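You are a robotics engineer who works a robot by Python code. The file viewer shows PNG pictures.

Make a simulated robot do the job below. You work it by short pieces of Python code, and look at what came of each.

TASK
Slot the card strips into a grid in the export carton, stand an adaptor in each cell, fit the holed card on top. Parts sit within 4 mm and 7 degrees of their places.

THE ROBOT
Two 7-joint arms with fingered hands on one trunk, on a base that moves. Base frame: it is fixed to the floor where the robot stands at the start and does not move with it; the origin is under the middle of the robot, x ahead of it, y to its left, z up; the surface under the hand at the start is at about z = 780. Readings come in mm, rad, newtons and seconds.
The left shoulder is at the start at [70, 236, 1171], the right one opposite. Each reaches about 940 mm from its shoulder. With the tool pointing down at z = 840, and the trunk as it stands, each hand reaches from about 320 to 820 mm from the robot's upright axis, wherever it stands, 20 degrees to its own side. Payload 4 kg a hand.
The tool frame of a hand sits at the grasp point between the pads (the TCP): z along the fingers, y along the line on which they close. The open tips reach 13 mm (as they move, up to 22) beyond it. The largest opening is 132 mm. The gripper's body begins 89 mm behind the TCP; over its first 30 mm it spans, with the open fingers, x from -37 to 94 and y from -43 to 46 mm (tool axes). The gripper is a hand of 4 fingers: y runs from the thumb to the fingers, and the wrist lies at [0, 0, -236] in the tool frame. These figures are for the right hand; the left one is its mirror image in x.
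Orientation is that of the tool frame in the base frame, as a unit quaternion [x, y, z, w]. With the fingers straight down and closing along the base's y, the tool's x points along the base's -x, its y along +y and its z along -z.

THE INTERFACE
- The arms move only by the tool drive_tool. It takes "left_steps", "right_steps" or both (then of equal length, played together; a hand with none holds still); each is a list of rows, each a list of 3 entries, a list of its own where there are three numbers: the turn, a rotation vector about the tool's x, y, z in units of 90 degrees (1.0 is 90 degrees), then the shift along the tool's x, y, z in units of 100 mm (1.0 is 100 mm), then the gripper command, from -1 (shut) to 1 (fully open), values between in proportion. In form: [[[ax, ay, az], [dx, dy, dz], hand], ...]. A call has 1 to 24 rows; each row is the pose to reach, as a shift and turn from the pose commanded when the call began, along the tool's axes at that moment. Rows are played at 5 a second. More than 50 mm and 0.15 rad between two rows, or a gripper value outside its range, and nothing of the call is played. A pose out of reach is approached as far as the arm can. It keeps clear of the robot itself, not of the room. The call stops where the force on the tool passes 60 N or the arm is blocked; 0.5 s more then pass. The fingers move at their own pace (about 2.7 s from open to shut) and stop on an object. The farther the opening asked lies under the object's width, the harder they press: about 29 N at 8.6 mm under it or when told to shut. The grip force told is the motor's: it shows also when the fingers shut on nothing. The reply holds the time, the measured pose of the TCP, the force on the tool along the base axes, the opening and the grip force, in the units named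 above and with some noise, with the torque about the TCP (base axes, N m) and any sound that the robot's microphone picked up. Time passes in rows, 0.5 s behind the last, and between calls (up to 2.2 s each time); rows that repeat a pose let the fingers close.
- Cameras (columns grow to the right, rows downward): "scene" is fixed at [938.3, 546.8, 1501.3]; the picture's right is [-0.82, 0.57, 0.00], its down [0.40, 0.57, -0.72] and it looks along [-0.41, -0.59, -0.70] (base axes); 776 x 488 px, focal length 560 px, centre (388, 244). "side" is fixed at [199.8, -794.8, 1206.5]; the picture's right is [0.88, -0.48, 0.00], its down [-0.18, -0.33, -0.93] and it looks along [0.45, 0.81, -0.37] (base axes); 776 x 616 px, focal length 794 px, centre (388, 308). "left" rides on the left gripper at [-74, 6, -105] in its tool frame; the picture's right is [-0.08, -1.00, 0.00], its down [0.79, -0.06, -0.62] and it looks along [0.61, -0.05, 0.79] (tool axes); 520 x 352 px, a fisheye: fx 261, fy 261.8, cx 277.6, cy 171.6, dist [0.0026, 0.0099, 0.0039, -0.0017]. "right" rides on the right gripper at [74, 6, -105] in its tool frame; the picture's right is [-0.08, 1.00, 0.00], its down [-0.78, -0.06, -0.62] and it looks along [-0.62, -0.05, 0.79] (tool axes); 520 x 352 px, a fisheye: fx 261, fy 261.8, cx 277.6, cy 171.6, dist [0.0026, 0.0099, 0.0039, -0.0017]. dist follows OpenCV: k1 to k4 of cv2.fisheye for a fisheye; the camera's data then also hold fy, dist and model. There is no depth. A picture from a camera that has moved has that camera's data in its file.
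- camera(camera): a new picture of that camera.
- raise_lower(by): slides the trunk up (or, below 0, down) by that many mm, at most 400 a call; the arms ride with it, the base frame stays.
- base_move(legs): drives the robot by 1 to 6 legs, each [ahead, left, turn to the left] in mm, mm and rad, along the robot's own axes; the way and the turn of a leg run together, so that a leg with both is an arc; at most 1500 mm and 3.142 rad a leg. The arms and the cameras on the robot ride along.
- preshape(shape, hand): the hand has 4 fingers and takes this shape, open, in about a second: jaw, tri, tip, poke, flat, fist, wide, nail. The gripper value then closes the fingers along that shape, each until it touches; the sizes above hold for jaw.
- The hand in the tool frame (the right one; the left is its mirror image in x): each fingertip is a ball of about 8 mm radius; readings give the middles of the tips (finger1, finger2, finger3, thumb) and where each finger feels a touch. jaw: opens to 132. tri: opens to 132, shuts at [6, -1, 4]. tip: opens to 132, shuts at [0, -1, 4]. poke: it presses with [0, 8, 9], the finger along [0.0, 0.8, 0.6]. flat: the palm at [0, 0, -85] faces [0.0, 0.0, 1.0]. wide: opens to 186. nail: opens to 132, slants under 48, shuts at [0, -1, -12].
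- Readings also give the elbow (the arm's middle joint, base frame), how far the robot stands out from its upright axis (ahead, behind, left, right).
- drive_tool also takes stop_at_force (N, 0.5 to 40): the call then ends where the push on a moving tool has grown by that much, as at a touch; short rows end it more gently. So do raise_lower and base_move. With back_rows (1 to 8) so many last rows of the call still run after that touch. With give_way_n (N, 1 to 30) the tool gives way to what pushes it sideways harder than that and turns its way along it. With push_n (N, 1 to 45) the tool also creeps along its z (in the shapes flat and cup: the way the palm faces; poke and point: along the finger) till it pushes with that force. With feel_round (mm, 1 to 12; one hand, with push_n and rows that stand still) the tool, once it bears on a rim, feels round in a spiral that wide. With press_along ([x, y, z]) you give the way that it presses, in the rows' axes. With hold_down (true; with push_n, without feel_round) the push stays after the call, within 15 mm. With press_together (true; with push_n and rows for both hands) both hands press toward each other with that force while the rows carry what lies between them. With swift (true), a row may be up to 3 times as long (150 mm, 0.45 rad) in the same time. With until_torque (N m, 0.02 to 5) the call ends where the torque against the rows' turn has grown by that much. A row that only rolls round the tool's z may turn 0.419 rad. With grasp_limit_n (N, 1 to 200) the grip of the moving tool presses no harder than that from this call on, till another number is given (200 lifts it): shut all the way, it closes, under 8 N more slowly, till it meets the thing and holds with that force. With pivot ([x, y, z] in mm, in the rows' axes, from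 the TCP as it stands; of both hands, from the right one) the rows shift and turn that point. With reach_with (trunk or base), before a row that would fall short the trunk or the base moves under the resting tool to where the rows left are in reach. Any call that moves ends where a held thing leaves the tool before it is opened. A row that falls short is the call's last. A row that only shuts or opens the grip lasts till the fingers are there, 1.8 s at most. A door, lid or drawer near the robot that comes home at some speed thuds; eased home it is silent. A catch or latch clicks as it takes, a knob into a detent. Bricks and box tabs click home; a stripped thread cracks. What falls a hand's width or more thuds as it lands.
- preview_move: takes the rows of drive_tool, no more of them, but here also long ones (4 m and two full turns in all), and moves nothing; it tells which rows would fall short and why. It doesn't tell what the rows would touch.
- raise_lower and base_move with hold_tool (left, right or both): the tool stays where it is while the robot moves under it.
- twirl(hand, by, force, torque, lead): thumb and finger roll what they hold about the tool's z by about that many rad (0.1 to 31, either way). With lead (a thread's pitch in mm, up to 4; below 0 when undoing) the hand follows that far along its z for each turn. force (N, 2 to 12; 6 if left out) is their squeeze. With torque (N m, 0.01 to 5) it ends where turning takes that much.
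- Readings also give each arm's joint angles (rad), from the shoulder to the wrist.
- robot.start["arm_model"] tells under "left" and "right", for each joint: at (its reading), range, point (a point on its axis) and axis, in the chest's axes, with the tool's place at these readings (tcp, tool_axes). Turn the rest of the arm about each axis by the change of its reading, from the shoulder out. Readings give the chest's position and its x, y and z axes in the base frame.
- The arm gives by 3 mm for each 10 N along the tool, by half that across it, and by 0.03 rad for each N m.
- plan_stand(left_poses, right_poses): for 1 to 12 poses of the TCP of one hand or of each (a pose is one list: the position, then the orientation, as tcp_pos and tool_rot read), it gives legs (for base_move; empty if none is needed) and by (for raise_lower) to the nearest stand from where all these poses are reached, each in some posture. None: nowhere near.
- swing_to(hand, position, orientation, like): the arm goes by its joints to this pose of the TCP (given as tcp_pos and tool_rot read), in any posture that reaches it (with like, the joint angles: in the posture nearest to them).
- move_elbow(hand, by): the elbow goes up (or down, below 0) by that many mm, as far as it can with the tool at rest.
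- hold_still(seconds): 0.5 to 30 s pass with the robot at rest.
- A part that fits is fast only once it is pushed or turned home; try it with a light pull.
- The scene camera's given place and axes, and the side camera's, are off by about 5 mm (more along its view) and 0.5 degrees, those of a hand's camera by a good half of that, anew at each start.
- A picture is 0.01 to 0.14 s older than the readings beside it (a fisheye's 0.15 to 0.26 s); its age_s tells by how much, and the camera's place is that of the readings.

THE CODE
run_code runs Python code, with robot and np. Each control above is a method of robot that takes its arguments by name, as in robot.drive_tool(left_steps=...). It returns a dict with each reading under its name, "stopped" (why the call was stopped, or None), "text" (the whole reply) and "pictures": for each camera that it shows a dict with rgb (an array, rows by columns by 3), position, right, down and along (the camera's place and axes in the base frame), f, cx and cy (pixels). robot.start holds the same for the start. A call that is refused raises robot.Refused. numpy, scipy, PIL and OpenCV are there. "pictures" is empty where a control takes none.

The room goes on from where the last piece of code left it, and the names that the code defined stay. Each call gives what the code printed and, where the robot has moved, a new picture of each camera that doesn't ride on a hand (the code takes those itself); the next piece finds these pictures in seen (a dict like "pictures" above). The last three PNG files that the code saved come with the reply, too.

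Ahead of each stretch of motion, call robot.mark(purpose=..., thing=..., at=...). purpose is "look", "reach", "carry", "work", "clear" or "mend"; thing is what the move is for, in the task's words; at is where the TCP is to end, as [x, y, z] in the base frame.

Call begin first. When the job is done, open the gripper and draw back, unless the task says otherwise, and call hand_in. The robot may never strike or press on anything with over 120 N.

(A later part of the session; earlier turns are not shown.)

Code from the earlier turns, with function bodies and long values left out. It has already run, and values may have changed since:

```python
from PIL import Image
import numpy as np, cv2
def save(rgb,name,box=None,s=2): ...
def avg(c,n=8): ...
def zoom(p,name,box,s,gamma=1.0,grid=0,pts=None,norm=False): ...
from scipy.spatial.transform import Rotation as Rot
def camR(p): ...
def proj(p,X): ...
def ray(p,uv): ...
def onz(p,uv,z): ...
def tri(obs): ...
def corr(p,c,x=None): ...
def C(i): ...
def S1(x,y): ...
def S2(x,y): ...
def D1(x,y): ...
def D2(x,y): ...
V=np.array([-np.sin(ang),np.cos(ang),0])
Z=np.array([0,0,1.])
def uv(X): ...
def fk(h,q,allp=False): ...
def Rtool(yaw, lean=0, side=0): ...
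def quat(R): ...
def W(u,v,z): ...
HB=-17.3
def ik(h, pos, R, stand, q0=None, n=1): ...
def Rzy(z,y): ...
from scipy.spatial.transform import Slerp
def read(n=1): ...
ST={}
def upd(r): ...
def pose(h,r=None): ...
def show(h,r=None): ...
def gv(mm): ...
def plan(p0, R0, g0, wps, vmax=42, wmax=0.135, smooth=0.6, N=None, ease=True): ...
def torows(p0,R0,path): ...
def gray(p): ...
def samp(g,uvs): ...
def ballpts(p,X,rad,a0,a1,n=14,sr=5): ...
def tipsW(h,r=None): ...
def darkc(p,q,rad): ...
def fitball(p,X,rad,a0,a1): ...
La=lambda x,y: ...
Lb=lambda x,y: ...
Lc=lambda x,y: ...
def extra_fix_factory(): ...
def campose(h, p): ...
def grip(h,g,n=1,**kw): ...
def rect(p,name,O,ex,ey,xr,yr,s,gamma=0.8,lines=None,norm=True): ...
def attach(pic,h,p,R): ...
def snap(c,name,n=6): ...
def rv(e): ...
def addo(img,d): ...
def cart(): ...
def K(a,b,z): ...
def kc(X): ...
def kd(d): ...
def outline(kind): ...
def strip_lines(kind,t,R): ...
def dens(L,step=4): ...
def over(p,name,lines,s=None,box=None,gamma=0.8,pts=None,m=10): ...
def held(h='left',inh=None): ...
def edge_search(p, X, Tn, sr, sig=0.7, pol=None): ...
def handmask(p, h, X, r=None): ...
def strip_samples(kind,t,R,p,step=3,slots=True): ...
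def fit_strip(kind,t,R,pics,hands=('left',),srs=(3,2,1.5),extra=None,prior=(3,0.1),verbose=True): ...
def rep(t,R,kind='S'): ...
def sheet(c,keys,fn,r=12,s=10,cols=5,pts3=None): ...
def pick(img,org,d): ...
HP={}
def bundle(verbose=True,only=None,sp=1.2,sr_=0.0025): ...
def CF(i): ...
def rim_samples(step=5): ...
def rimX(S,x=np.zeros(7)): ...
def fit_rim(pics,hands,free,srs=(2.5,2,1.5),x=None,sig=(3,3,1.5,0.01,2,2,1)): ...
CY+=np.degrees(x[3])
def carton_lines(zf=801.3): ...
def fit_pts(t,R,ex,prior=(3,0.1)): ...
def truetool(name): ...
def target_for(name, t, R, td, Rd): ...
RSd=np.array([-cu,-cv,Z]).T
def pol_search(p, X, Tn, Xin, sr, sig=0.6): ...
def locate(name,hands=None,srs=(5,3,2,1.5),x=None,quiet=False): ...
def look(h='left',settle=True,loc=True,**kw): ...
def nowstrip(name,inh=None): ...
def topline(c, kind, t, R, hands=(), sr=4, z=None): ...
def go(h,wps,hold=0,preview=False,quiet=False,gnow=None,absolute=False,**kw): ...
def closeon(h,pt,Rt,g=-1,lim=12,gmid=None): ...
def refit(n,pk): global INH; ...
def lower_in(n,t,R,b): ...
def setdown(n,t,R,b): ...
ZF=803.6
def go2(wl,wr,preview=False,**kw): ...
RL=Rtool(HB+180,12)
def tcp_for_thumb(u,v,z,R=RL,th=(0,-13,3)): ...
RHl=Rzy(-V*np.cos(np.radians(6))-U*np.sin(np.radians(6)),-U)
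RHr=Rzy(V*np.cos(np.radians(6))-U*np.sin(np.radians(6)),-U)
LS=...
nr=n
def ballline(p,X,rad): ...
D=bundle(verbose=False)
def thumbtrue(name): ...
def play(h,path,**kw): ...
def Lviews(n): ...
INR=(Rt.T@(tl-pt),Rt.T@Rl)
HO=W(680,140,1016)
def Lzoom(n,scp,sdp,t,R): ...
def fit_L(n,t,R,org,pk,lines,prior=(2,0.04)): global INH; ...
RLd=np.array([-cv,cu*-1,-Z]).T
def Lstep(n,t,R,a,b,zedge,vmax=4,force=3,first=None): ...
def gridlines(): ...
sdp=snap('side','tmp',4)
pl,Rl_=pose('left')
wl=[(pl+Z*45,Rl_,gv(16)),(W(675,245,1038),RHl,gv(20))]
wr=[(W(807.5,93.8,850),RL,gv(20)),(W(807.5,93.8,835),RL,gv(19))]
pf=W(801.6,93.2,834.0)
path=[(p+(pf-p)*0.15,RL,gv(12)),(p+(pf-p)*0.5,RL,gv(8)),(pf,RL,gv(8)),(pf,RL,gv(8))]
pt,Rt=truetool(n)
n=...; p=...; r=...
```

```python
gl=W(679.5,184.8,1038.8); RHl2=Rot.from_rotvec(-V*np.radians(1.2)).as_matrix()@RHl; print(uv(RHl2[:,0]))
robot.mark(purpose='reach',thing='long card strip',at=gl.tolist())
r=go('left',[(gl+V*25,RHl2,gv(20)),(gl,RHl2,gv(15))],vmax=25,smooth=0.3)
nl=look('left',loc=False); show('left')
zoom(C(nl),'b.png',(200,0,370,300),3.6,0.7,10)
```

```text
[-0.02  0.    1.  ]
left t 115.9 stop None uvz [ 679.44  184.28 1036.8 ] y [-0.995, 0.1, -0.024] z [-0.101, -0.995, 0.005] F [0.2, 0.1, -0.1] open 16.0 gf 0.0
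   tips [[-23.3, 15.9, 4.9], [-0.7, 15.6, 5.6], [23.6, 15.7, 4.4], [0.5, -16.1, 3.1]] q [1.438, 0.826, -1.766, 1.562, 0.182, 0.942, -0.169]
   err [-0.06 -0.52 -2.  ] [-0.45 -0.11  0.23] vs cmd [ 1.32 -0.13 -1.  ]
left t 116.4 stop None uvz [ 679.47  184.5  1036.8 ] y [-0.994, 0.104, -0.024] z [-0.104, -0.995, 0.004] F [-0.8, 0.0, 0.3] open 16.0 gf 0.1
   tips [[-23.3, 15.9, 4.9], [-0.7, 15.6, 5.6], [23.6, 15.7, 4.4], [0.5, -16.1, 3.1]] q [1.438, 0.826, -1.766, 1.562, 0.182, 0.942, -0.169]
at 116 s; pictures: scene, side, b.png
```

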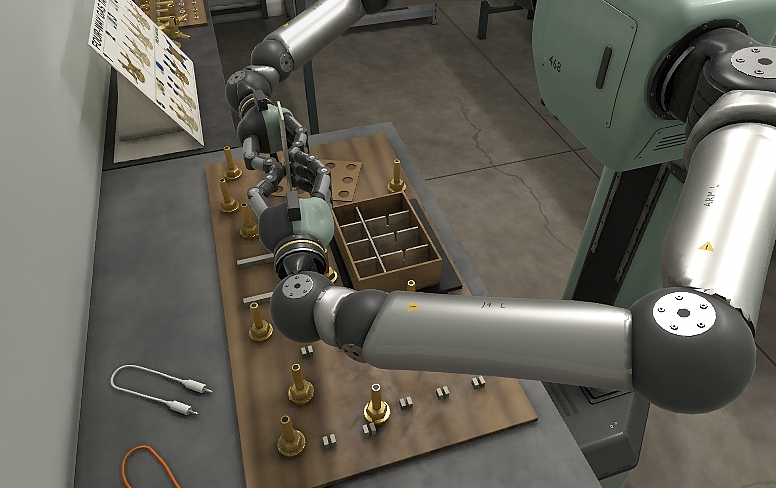

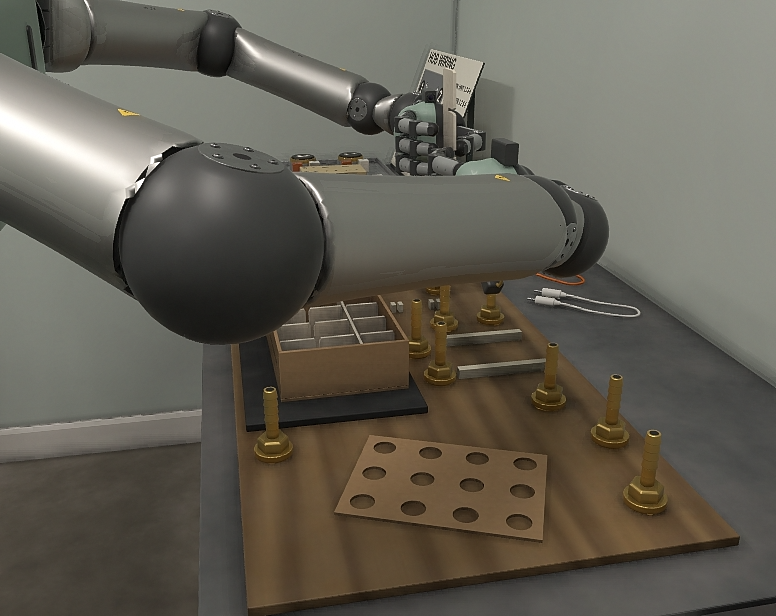

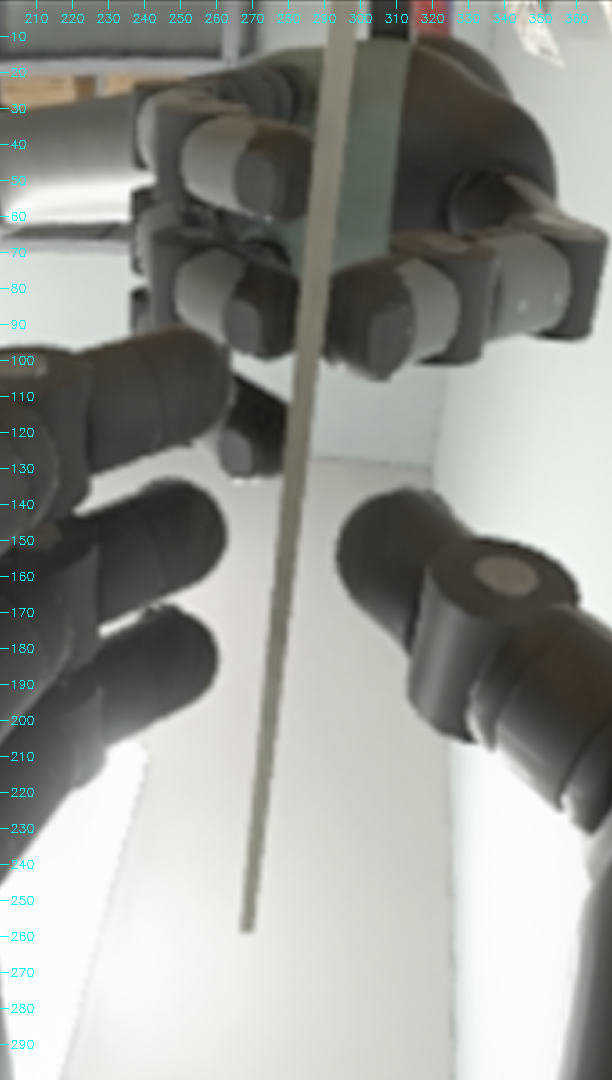

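```python
r=grip('left',-1,1,grasp_limit_n=14)
if r['left_gripper_force']<11: r=grip('left',-1,1)
assert r['left_gripper_force']>11 and len([x for x in r.get('left_touch',[]) if x])>=3
p,R=pose('right')
robot.mark(purpose='clear',thing='long card strip',at=(p-V*60).tolist())
r=play('right',[(p,R,gv(16)),(p,R,gv(16))]+[(p-V*d,R,gv(16)) for d in(8,28,50,60)]); show('left')
RQ=Rtool(HB+CY+180,-6); RA=Rtool(HB+CY+180,-4)
pl,Rl_=pose('left'); pr,Rr=pose('right')
hv=K(-22.5+0.3,0.5,908)
sl=lambda A,B,k:Slerp([0,1],Rot.from_matrix(np.array([A,B])))(k).as_matrix()
wl=[(W(600,200,1025),sl(Rl_,RQ,0.35)),(hv+Z*30,RQ),(hv,RQ)]
hovA=D['A3']+Z*45
wr=[(W(730,20,975),sl(Rr,RA,0.75),gv(26)),(hovA,RA,gv(28))]
robot.mark(purpose='carry',thing='long card strip',at=K(-22,0,865).tolist())
if go2(wl,wr,preview=True,smooth=0.4):
    r=go2(wl,wr,smooth=0.4)
    n=look('left'); INH=(np.array([1.5,0.4,-2.3]),Rot.from_euler('x',6,degrees=True).as_matrix())
    t,R=nowstrip(n); rep(t,R)
    scp=snap('scene','sc_'+n); sdp=snap('side','sd_'+n)
    org=Lzoom(n,scp,sdp,t,R)
    a=over(CF(n),None,strip_lines('L',t,R),box=(255,0,320,140),s=8,gamma=0.7); b=zoom(CF(n),None,(255,0,320,140),8,0.7,10)
    Image.fromarray(np.hstack([b,a])).save('b.png')
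    over(CF(n),'c.png',carton_lines(ZF)[:2]+gridlines(),box=(150,0,510,300),gamma=0.7)
```

```text
left t 117.7 stop None uvz [ 680.06  185.63 1036.9 ] y [-0.994, 0.104, -0.024] z [-0.104, -0.995, 0.004] F [-0.6, -0.8, -0.7] open 0.0 gf 13.7
   tips [[-22.9, 6.3, 5.1], [0.6, 6.5, 6.1], [22.7, 7.5, 4.7], [0.3, -10.1, 2.8]] q [1.438, 0.827, -1.766, 1.562, 0.18, 0.944, -0.169]
    left_touch [[-23.1, -0.1, 4.4], [0.1, 0.5, 4.5], [23.4, 1.3, 3.7], [0.1, -2.0, 4.3]]
right t 120.4 stop None uvz [ 677.8    80.92 1016.3 ] y [-0.995, -0.105, 0.003] z [-0.104, 0.995, 0.003] F [0.5, 0.1, -0.6] open 15.8 gf 0.0
   tips [[22.7, 16.3, 5.3], [0.6, 16.2, 5.9], [-23.4, 15.9, 5.1], [-0.2, -18.3, 4.0]] q [1.229, 0.923, -1.449, 1.525, -0.195, 1.063, -0.408]
left t 120.4 stop None uvz [ 680.32  185.82 1036.9 ] y [-0.994, 0.104, -0.024] z [-0.104, -0.995, 0.004] F [0.1, -0.6, 0.5] open 0.0 gf 14.0
   tips [[-22.9, 6.3, 5.1], [0.8, 6.1, 5.3], [22.7, 7.5, 4.7], [-0.1, -9.1, 3.5]] q [1.438, 0.827, -1.766, 1.562, 0.18, 0.944, -0.169]
    left_touch [[-23.1, 0.6, 4.8], [0.4, 0.7, 4.8], [22.8, 0.9, 3.9], [0.5, -1.9, 4.1]]
14 every row is in reach
left 
left t 123.7 stop None uvz [515.1  151.32 909.3 ] y [-0.994, -0.019, 0.105] z [-0.105, 0.002, -0.995] F [0.5, -0.2, 1.1] open 0.0 gf 14.3
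   tips [[-22.9, 6.3, 5.1], [0.8, 6.1, 5.3], [22.7, 7.5, 4.7], [-0.1, -9.1, 3.5]] q [2.164, 0.099, -2.072, 1.932, -0.939, 0.506, 0.262]
    left_touch [[-23.4, 0.1, 5.2], [0.3, 1.0, 4.6], [22.7, 0.5, 3.6], [0.0, -2.6, 4.3]]
   err [-1.27  1.79  1.3 ]
right t 123.7 stop None uvz [755.25   8.79 905.8 ] y [-0.997, -0.019, 0.072] z [-0.072, -0.005, -0.997] F [1.0, -0.1, -0.1] open 26.3 gf 0.1
   tips [[23.1, 21.9, 6.3], [0.0, 22.5, 7.2], [-23.7, 22.4, 6.1], [0.3, -22.5, 4.3]] q [1.957, 0.152, -2.304, 1.072, -1.203, 0.696, -0.703]
   err [ 1.63 -1.48  0.19]
l42 offset [-0.22 -0.59  0.36] [ 0.06 -0.24 -0.4 ] n [66, 30, 2, 27] med 0.11
plain edge [-22.71  -1.16 911.18] slotted edge [-22.5   -1.07 866.18] yaw -0.31 pitch 0.11 tilt -0.26
box (255, 0, 320, 140) s 8
box (150, 0, 510, 300) s 3.4722222222222223
at 124 s; pictures: scene, side, a.png, b.png, c.png
```

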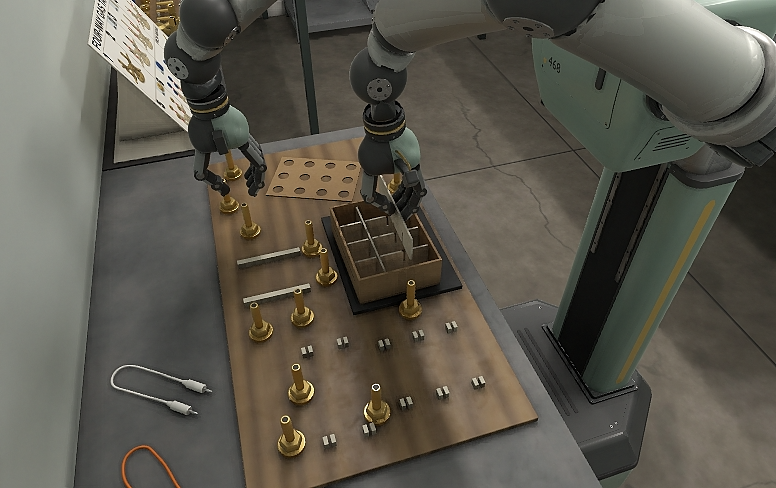

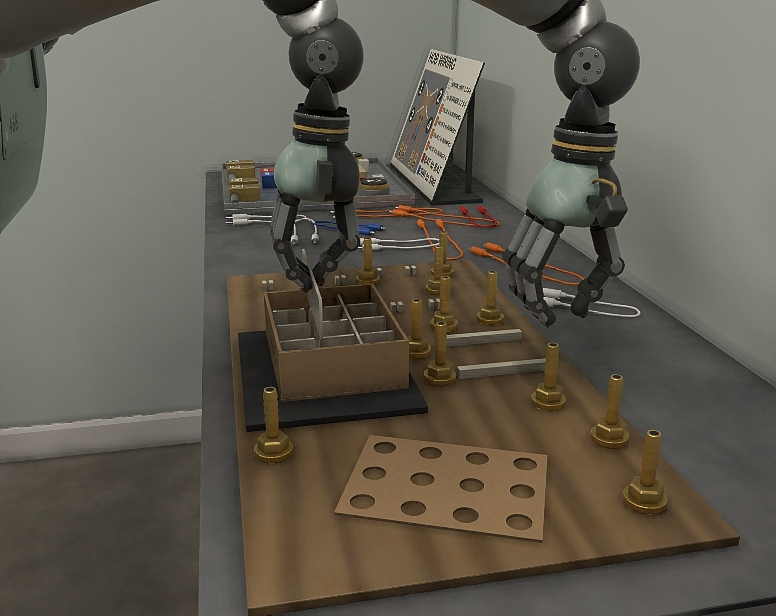

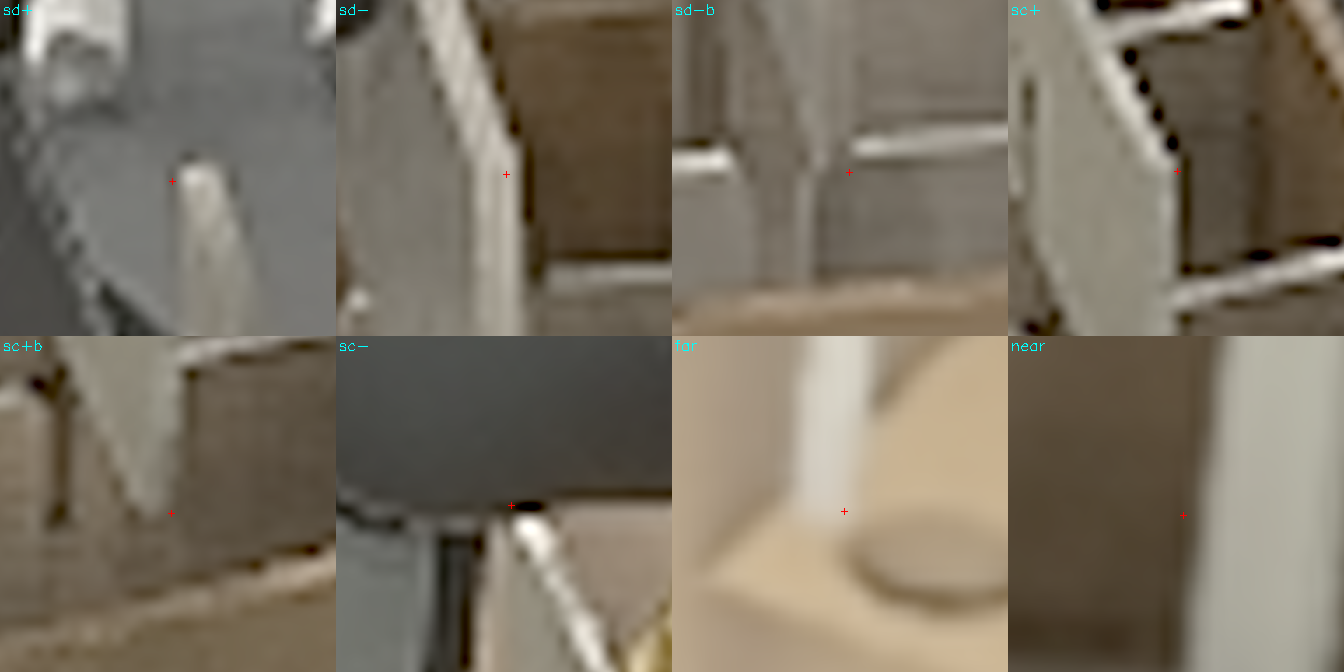

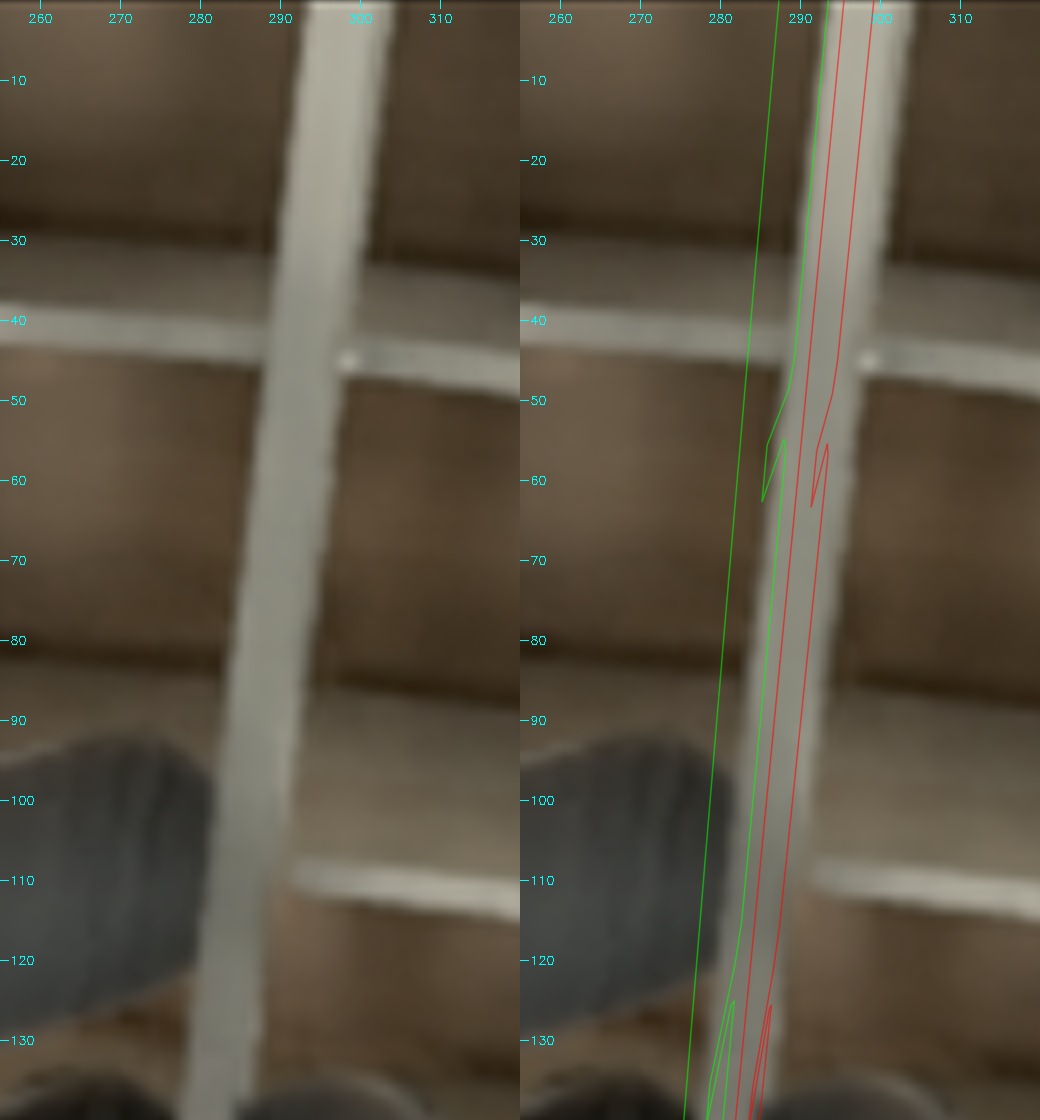

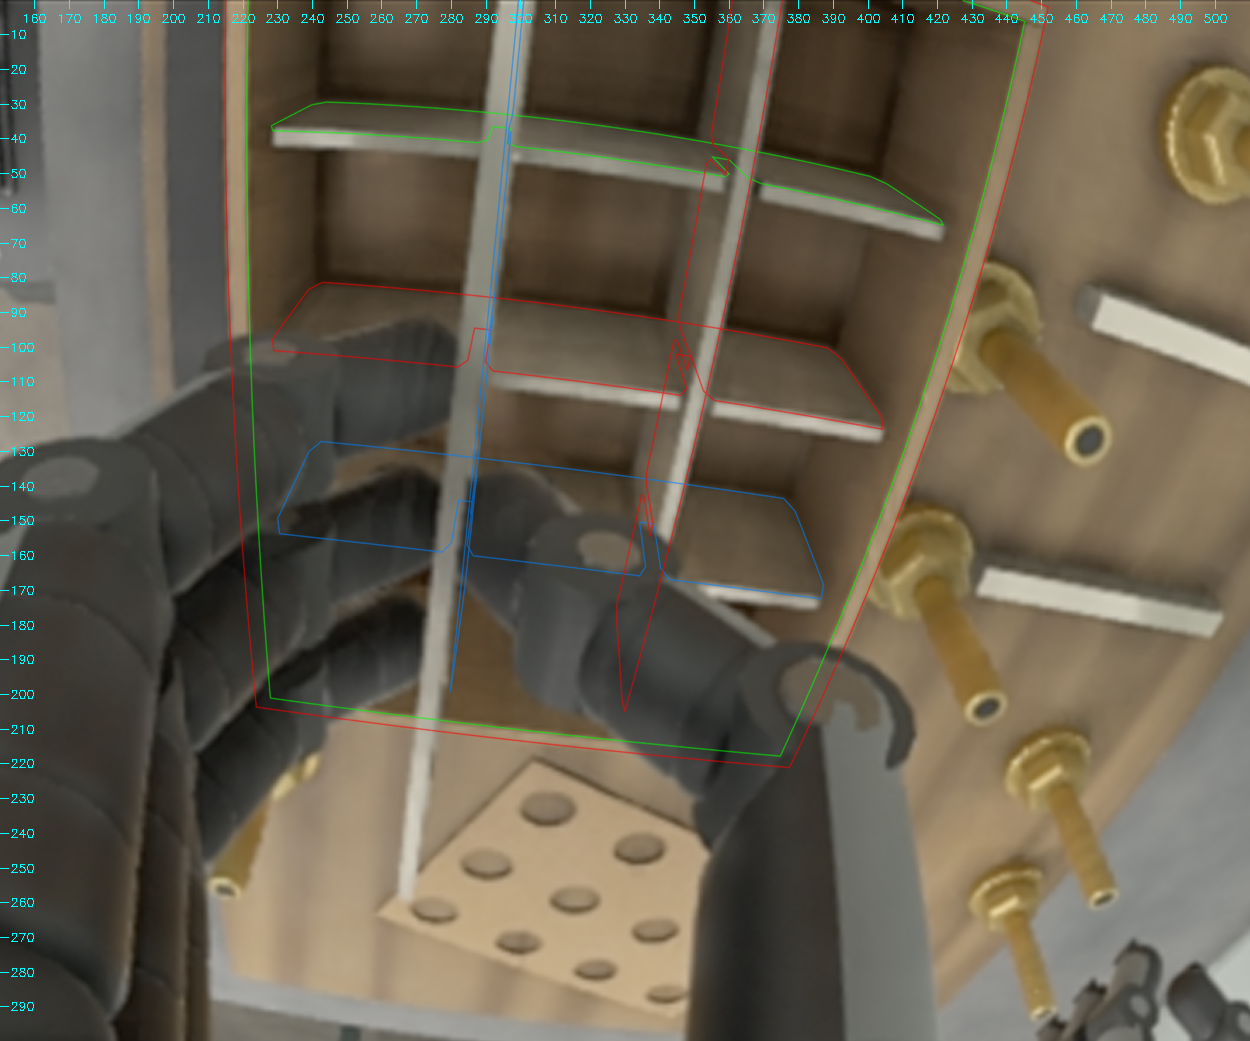

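```python
lines=[((1.5,0),(293.5,0.5)),((1.5,0),(277.75,137.5)),((-1.5,45),(304.4,0.5)),((-1.5,45),(287.75,125)),((-1.5,45),(294.4,80))]
t,R=fit_L(n,t,R,org,{'sd+':(199,165,2),'sd-':(497,152,2),'sc+':(1160,166,1.5),'sc+b':(152,513,1),'far':(822,528,1.5)},lines)
n,t,R=Lstep(n,t,R,-22.5,0.0,859.5)
```

```text
res [ 0.2 -0.1 -0.9  0.2 -0.5  0.4 -0.3 -0.  -0.1  0.1  0.1 -0.2  0.2 -1.5  0.9]
plain edge [-21.91  -0.82 912.58] slotted edge [-21.32  -0.81 867.58] yaw -1.49 pitch 0.03 tilt -0.75
[ 1.16 -0.25 -3.77] [6.49 0.03 1.19]
left t 125.5 stop None uvz [514.91 151.26 899.9 ] y [-0.993, -0.039, 0.116] z [-0.116, -0.001, -0.993] F [0.7, -0.4, -0.1] open 0.0 gf 14.4
   tips [[-22.9, 6.3, 5.1], [0.8, 6.1, 5.3], [22.7, 7.5, 4.7], [-0.1, -9.1, 3.5]] q [2.143, 0.098, -2.079, 1.923, -0.937, 0.499, 0.272]
    left_touch [[-23.3, 0.0, 5.0], [-0.3, 0.8, 5.1], [22.2, 0.9, 3.9], [0.2, -2.5, 3.2]]
   err [-0.72  0.66 -0.63] [ 0.15 -0.07 -0.37] vs cmd [0.98 0.77 0.  ]
l43 offset [ 1.22 -1.5   0.48] [ 0.2  -0.16 -0.28] n [62, 29, 7, 34] med 0.11
[-0.12, 0.3, 0.23]
plain edge [-21.74  -0.11 903.83] slotted edge [-21.74   0.11 858.83] yaw -0.26 pitch 0.28 tilt 0.0
top edge ends [-21.16  84.88 904.25] [-22.35 -85.11 903.41] n 70 med 0.11
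box (368, 167, 423, 273) s 8
box (290, 245, 335, 355) s 8
box (90, 0, 450, 300) s 3.4722222222222223
at 126 s; pictures: scene, side, b.png, a.png
```

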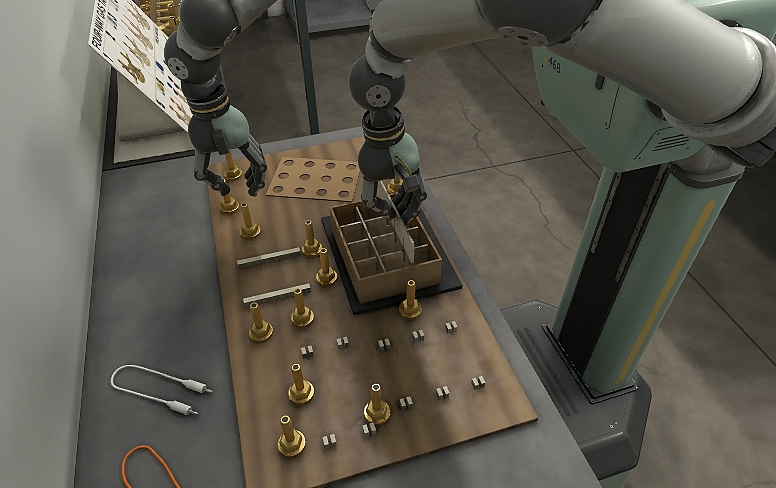

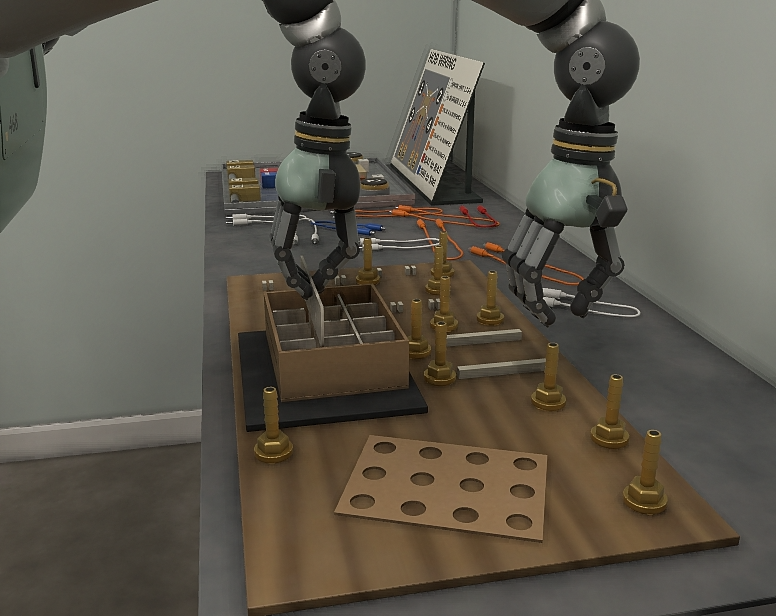

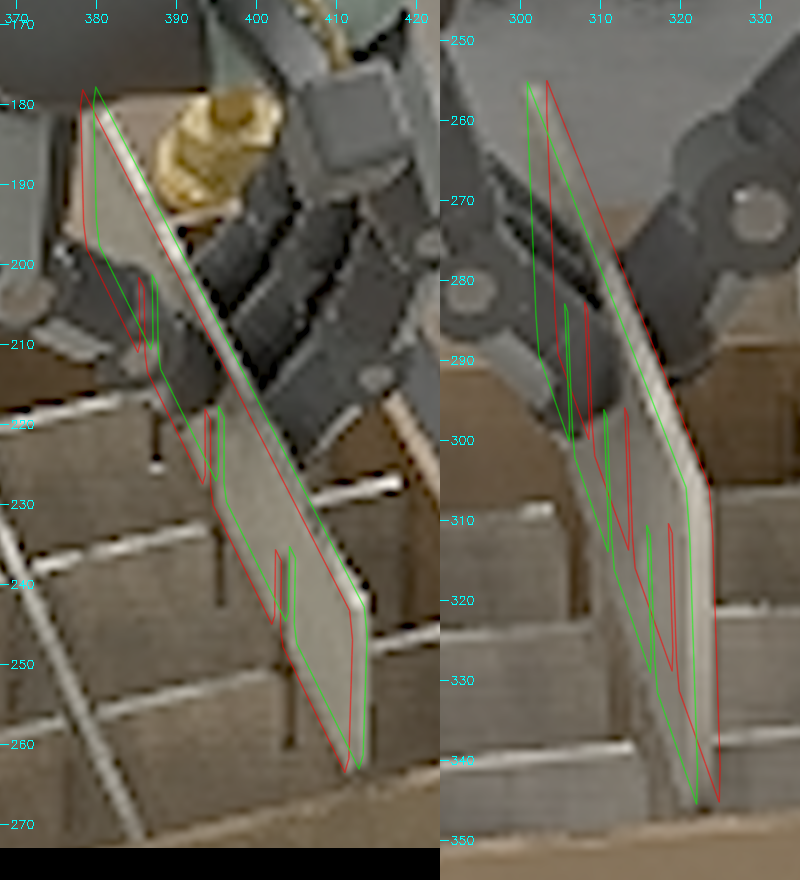

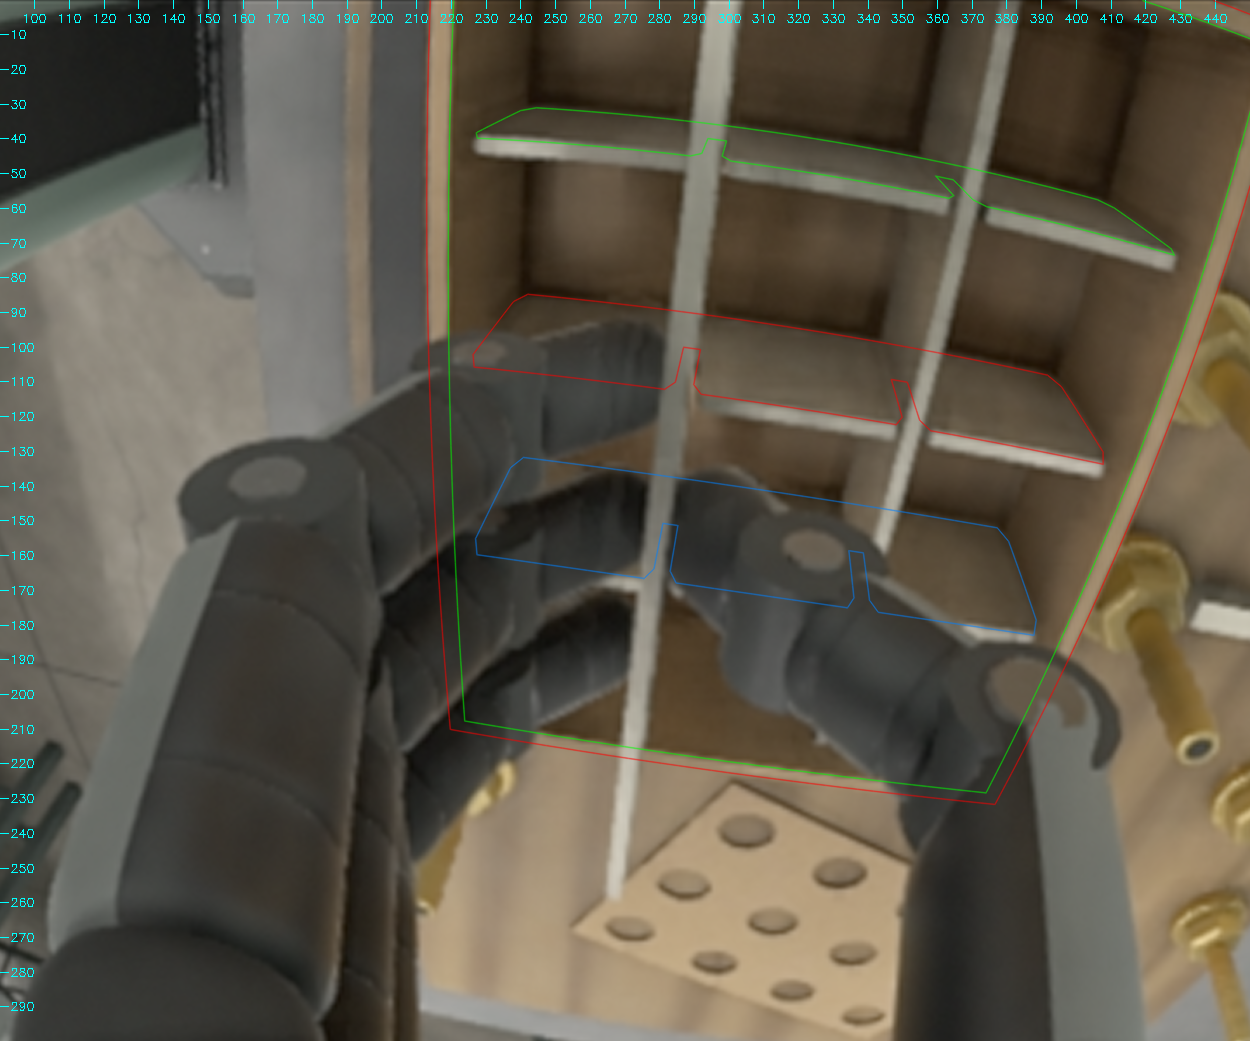

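```python
n,t,R=Lstep(n,t,R,-22.3,0.1,824.2,vmax=2.2,force=3,first=857.5)
```

```text
left t 129.9 stop None uvz [513.58 150.85 865.8 ] y [-0.992, -0.046, 0.119] z [-0.119, -0.007, -0.993] F [1.0, -0.1, 0.4] open 0.0 gf 14.1
   tips [[-22.9, 6.3, 5.1], [0.8, 6.1, 5.3], [22.7, 7.5, 4.7], [-0.1, -9.1, 3.5]] q [2.07, 0.084, -2.11, 1.916, -0.915, 0.422, 0.276]
    left_touch [[-22.9, 0.0, 4.8], [0.3, 1.7, 5.0], [23.1, 1.6, 3.4], [0.0, -2.4, 3.6]]
   err [-0.8  -0.5   0.53] [0.03 0.2  0.17] vs cmd [0.11 0.09 0.53]
l44 offset [ 0.91 -0.95 -0.3 ] [ 0.14 -0.04 -0.23] n [59, 25, 11, 42] med 0.2
[0.06, 0.07, -0.18]
plain edge [-23.55  -0.05 869.03] slotted edge [-23.73  -0.13 824.03] yaw 0.16 pitch -0.1 tilt 0.23
top edge ends [-23.63  84.95 868.88] [-23.37 -85.05 869.19] n 70 med 0.07
box (369, 182, 424, 287) s 8
box (290, 272, 334, 384) s 8
box (90, 0, 450, 300) s 3.4722222222222223
at 130 s; pictures: scene, side, b.png, a.png
```

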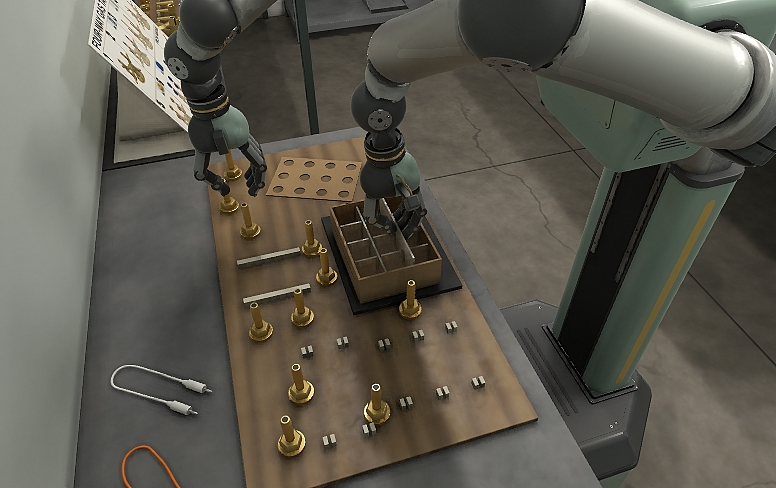

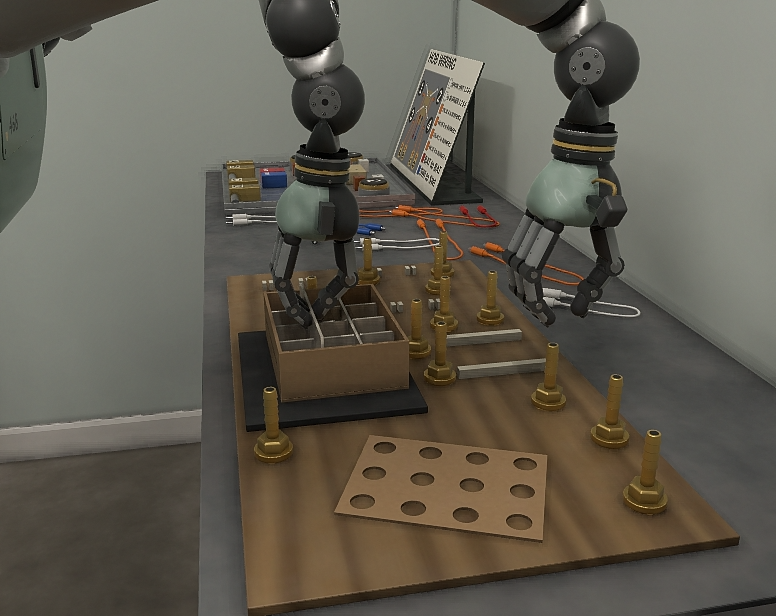

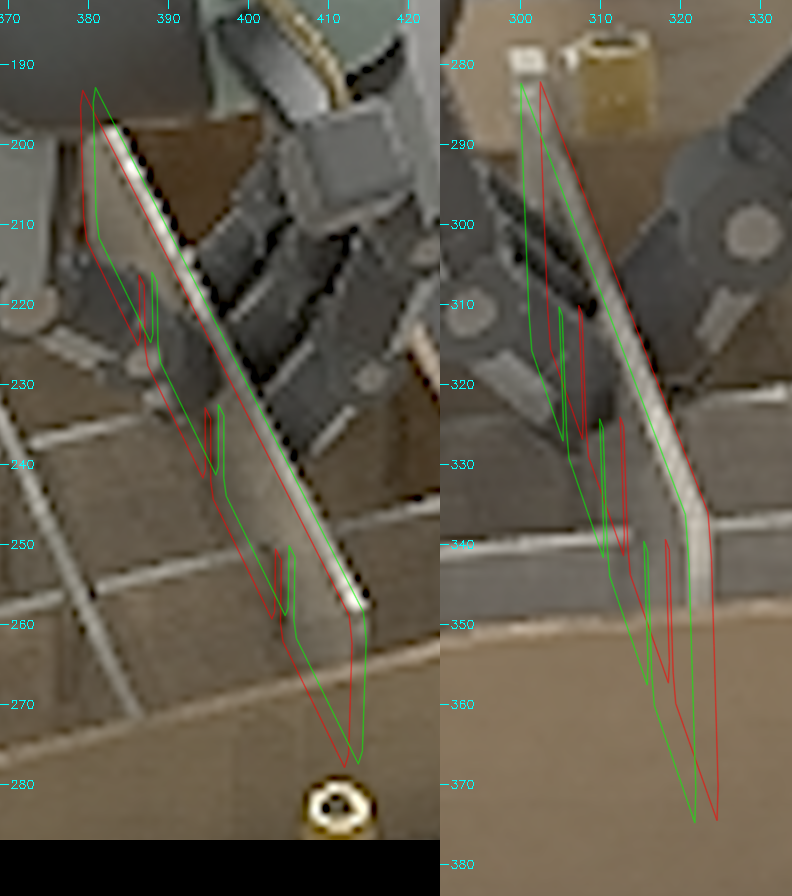

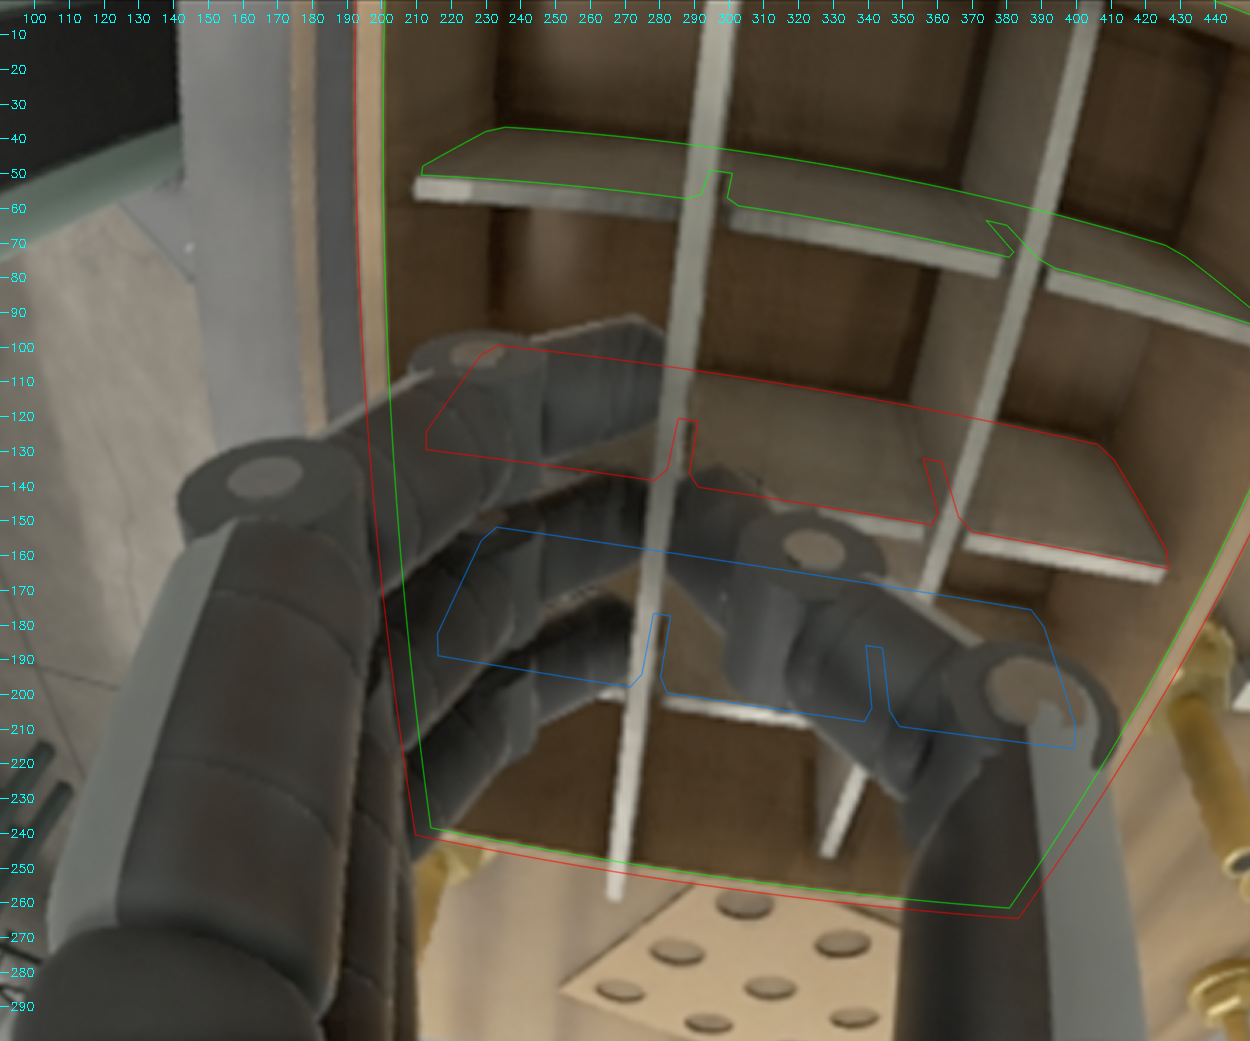

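```python
robot.mark(purpose='clear',thing='long card strip',at=(pose('left')[0]).tolist())
r=grip('left',gv(9),2)
n=look('left')
over(CF(n),'a.png',carton_lines(ZF)[:2]+gridlines()[3:],box=(150,0,500,300),gamma=0.7)
sdp=snap('side','tmp',4); zoom(sdp,'b.png',(255,260,420,380),7,0.6,10)
nr2=look('right',settle=False,loc=False); c=C(nr2)
circ=lambda X,rad,n_=40:X+rad*np.stack([np.cos(np.linspace(0,2*np.pi,n_)),np.sin(np.linspace(0,2*np.pi,n_)),np.zeros(n_)],1)
A=D['A3']; over(c,'c.png',[circ(A,5.5),circ(A-Z*69,18),circ(A-Z*64,18)],box=(220,40,360,170),gamma=0.8)
```

```text
left t 131.8 stop None uvz [513.6  150.75 866.  ] y [-0.992, -0.046, 0.117] z [-0.117, -0.003, -0.993] F [0.6, 0.3, 0.0] open 7.6 gf 0.2
   tips [[-23.2, 12.1, 5.0], [0.2, 13.9, 6.0], [22.7, 11.7, 5.6], [0.0, -13.6, 3.9]] q [2.07, 0.084, -2.11, 1.916, -0.915, 0.422, 0.276]
    left_touch [None, None, None, [2.1, -16.6, 15.3]]
l45 offset [ 1.67 -0.49 -0.49] [-0.1   0.17 -0.32] n [55, 23, 11, 49] med 0.11
box (150, 0, 500, 300) s 3.5714285714285716
box (220, 40, 360, 170) s 8.461538461538462
at 132 s; pictures: scene, side, a.png, b.png, c.png
```

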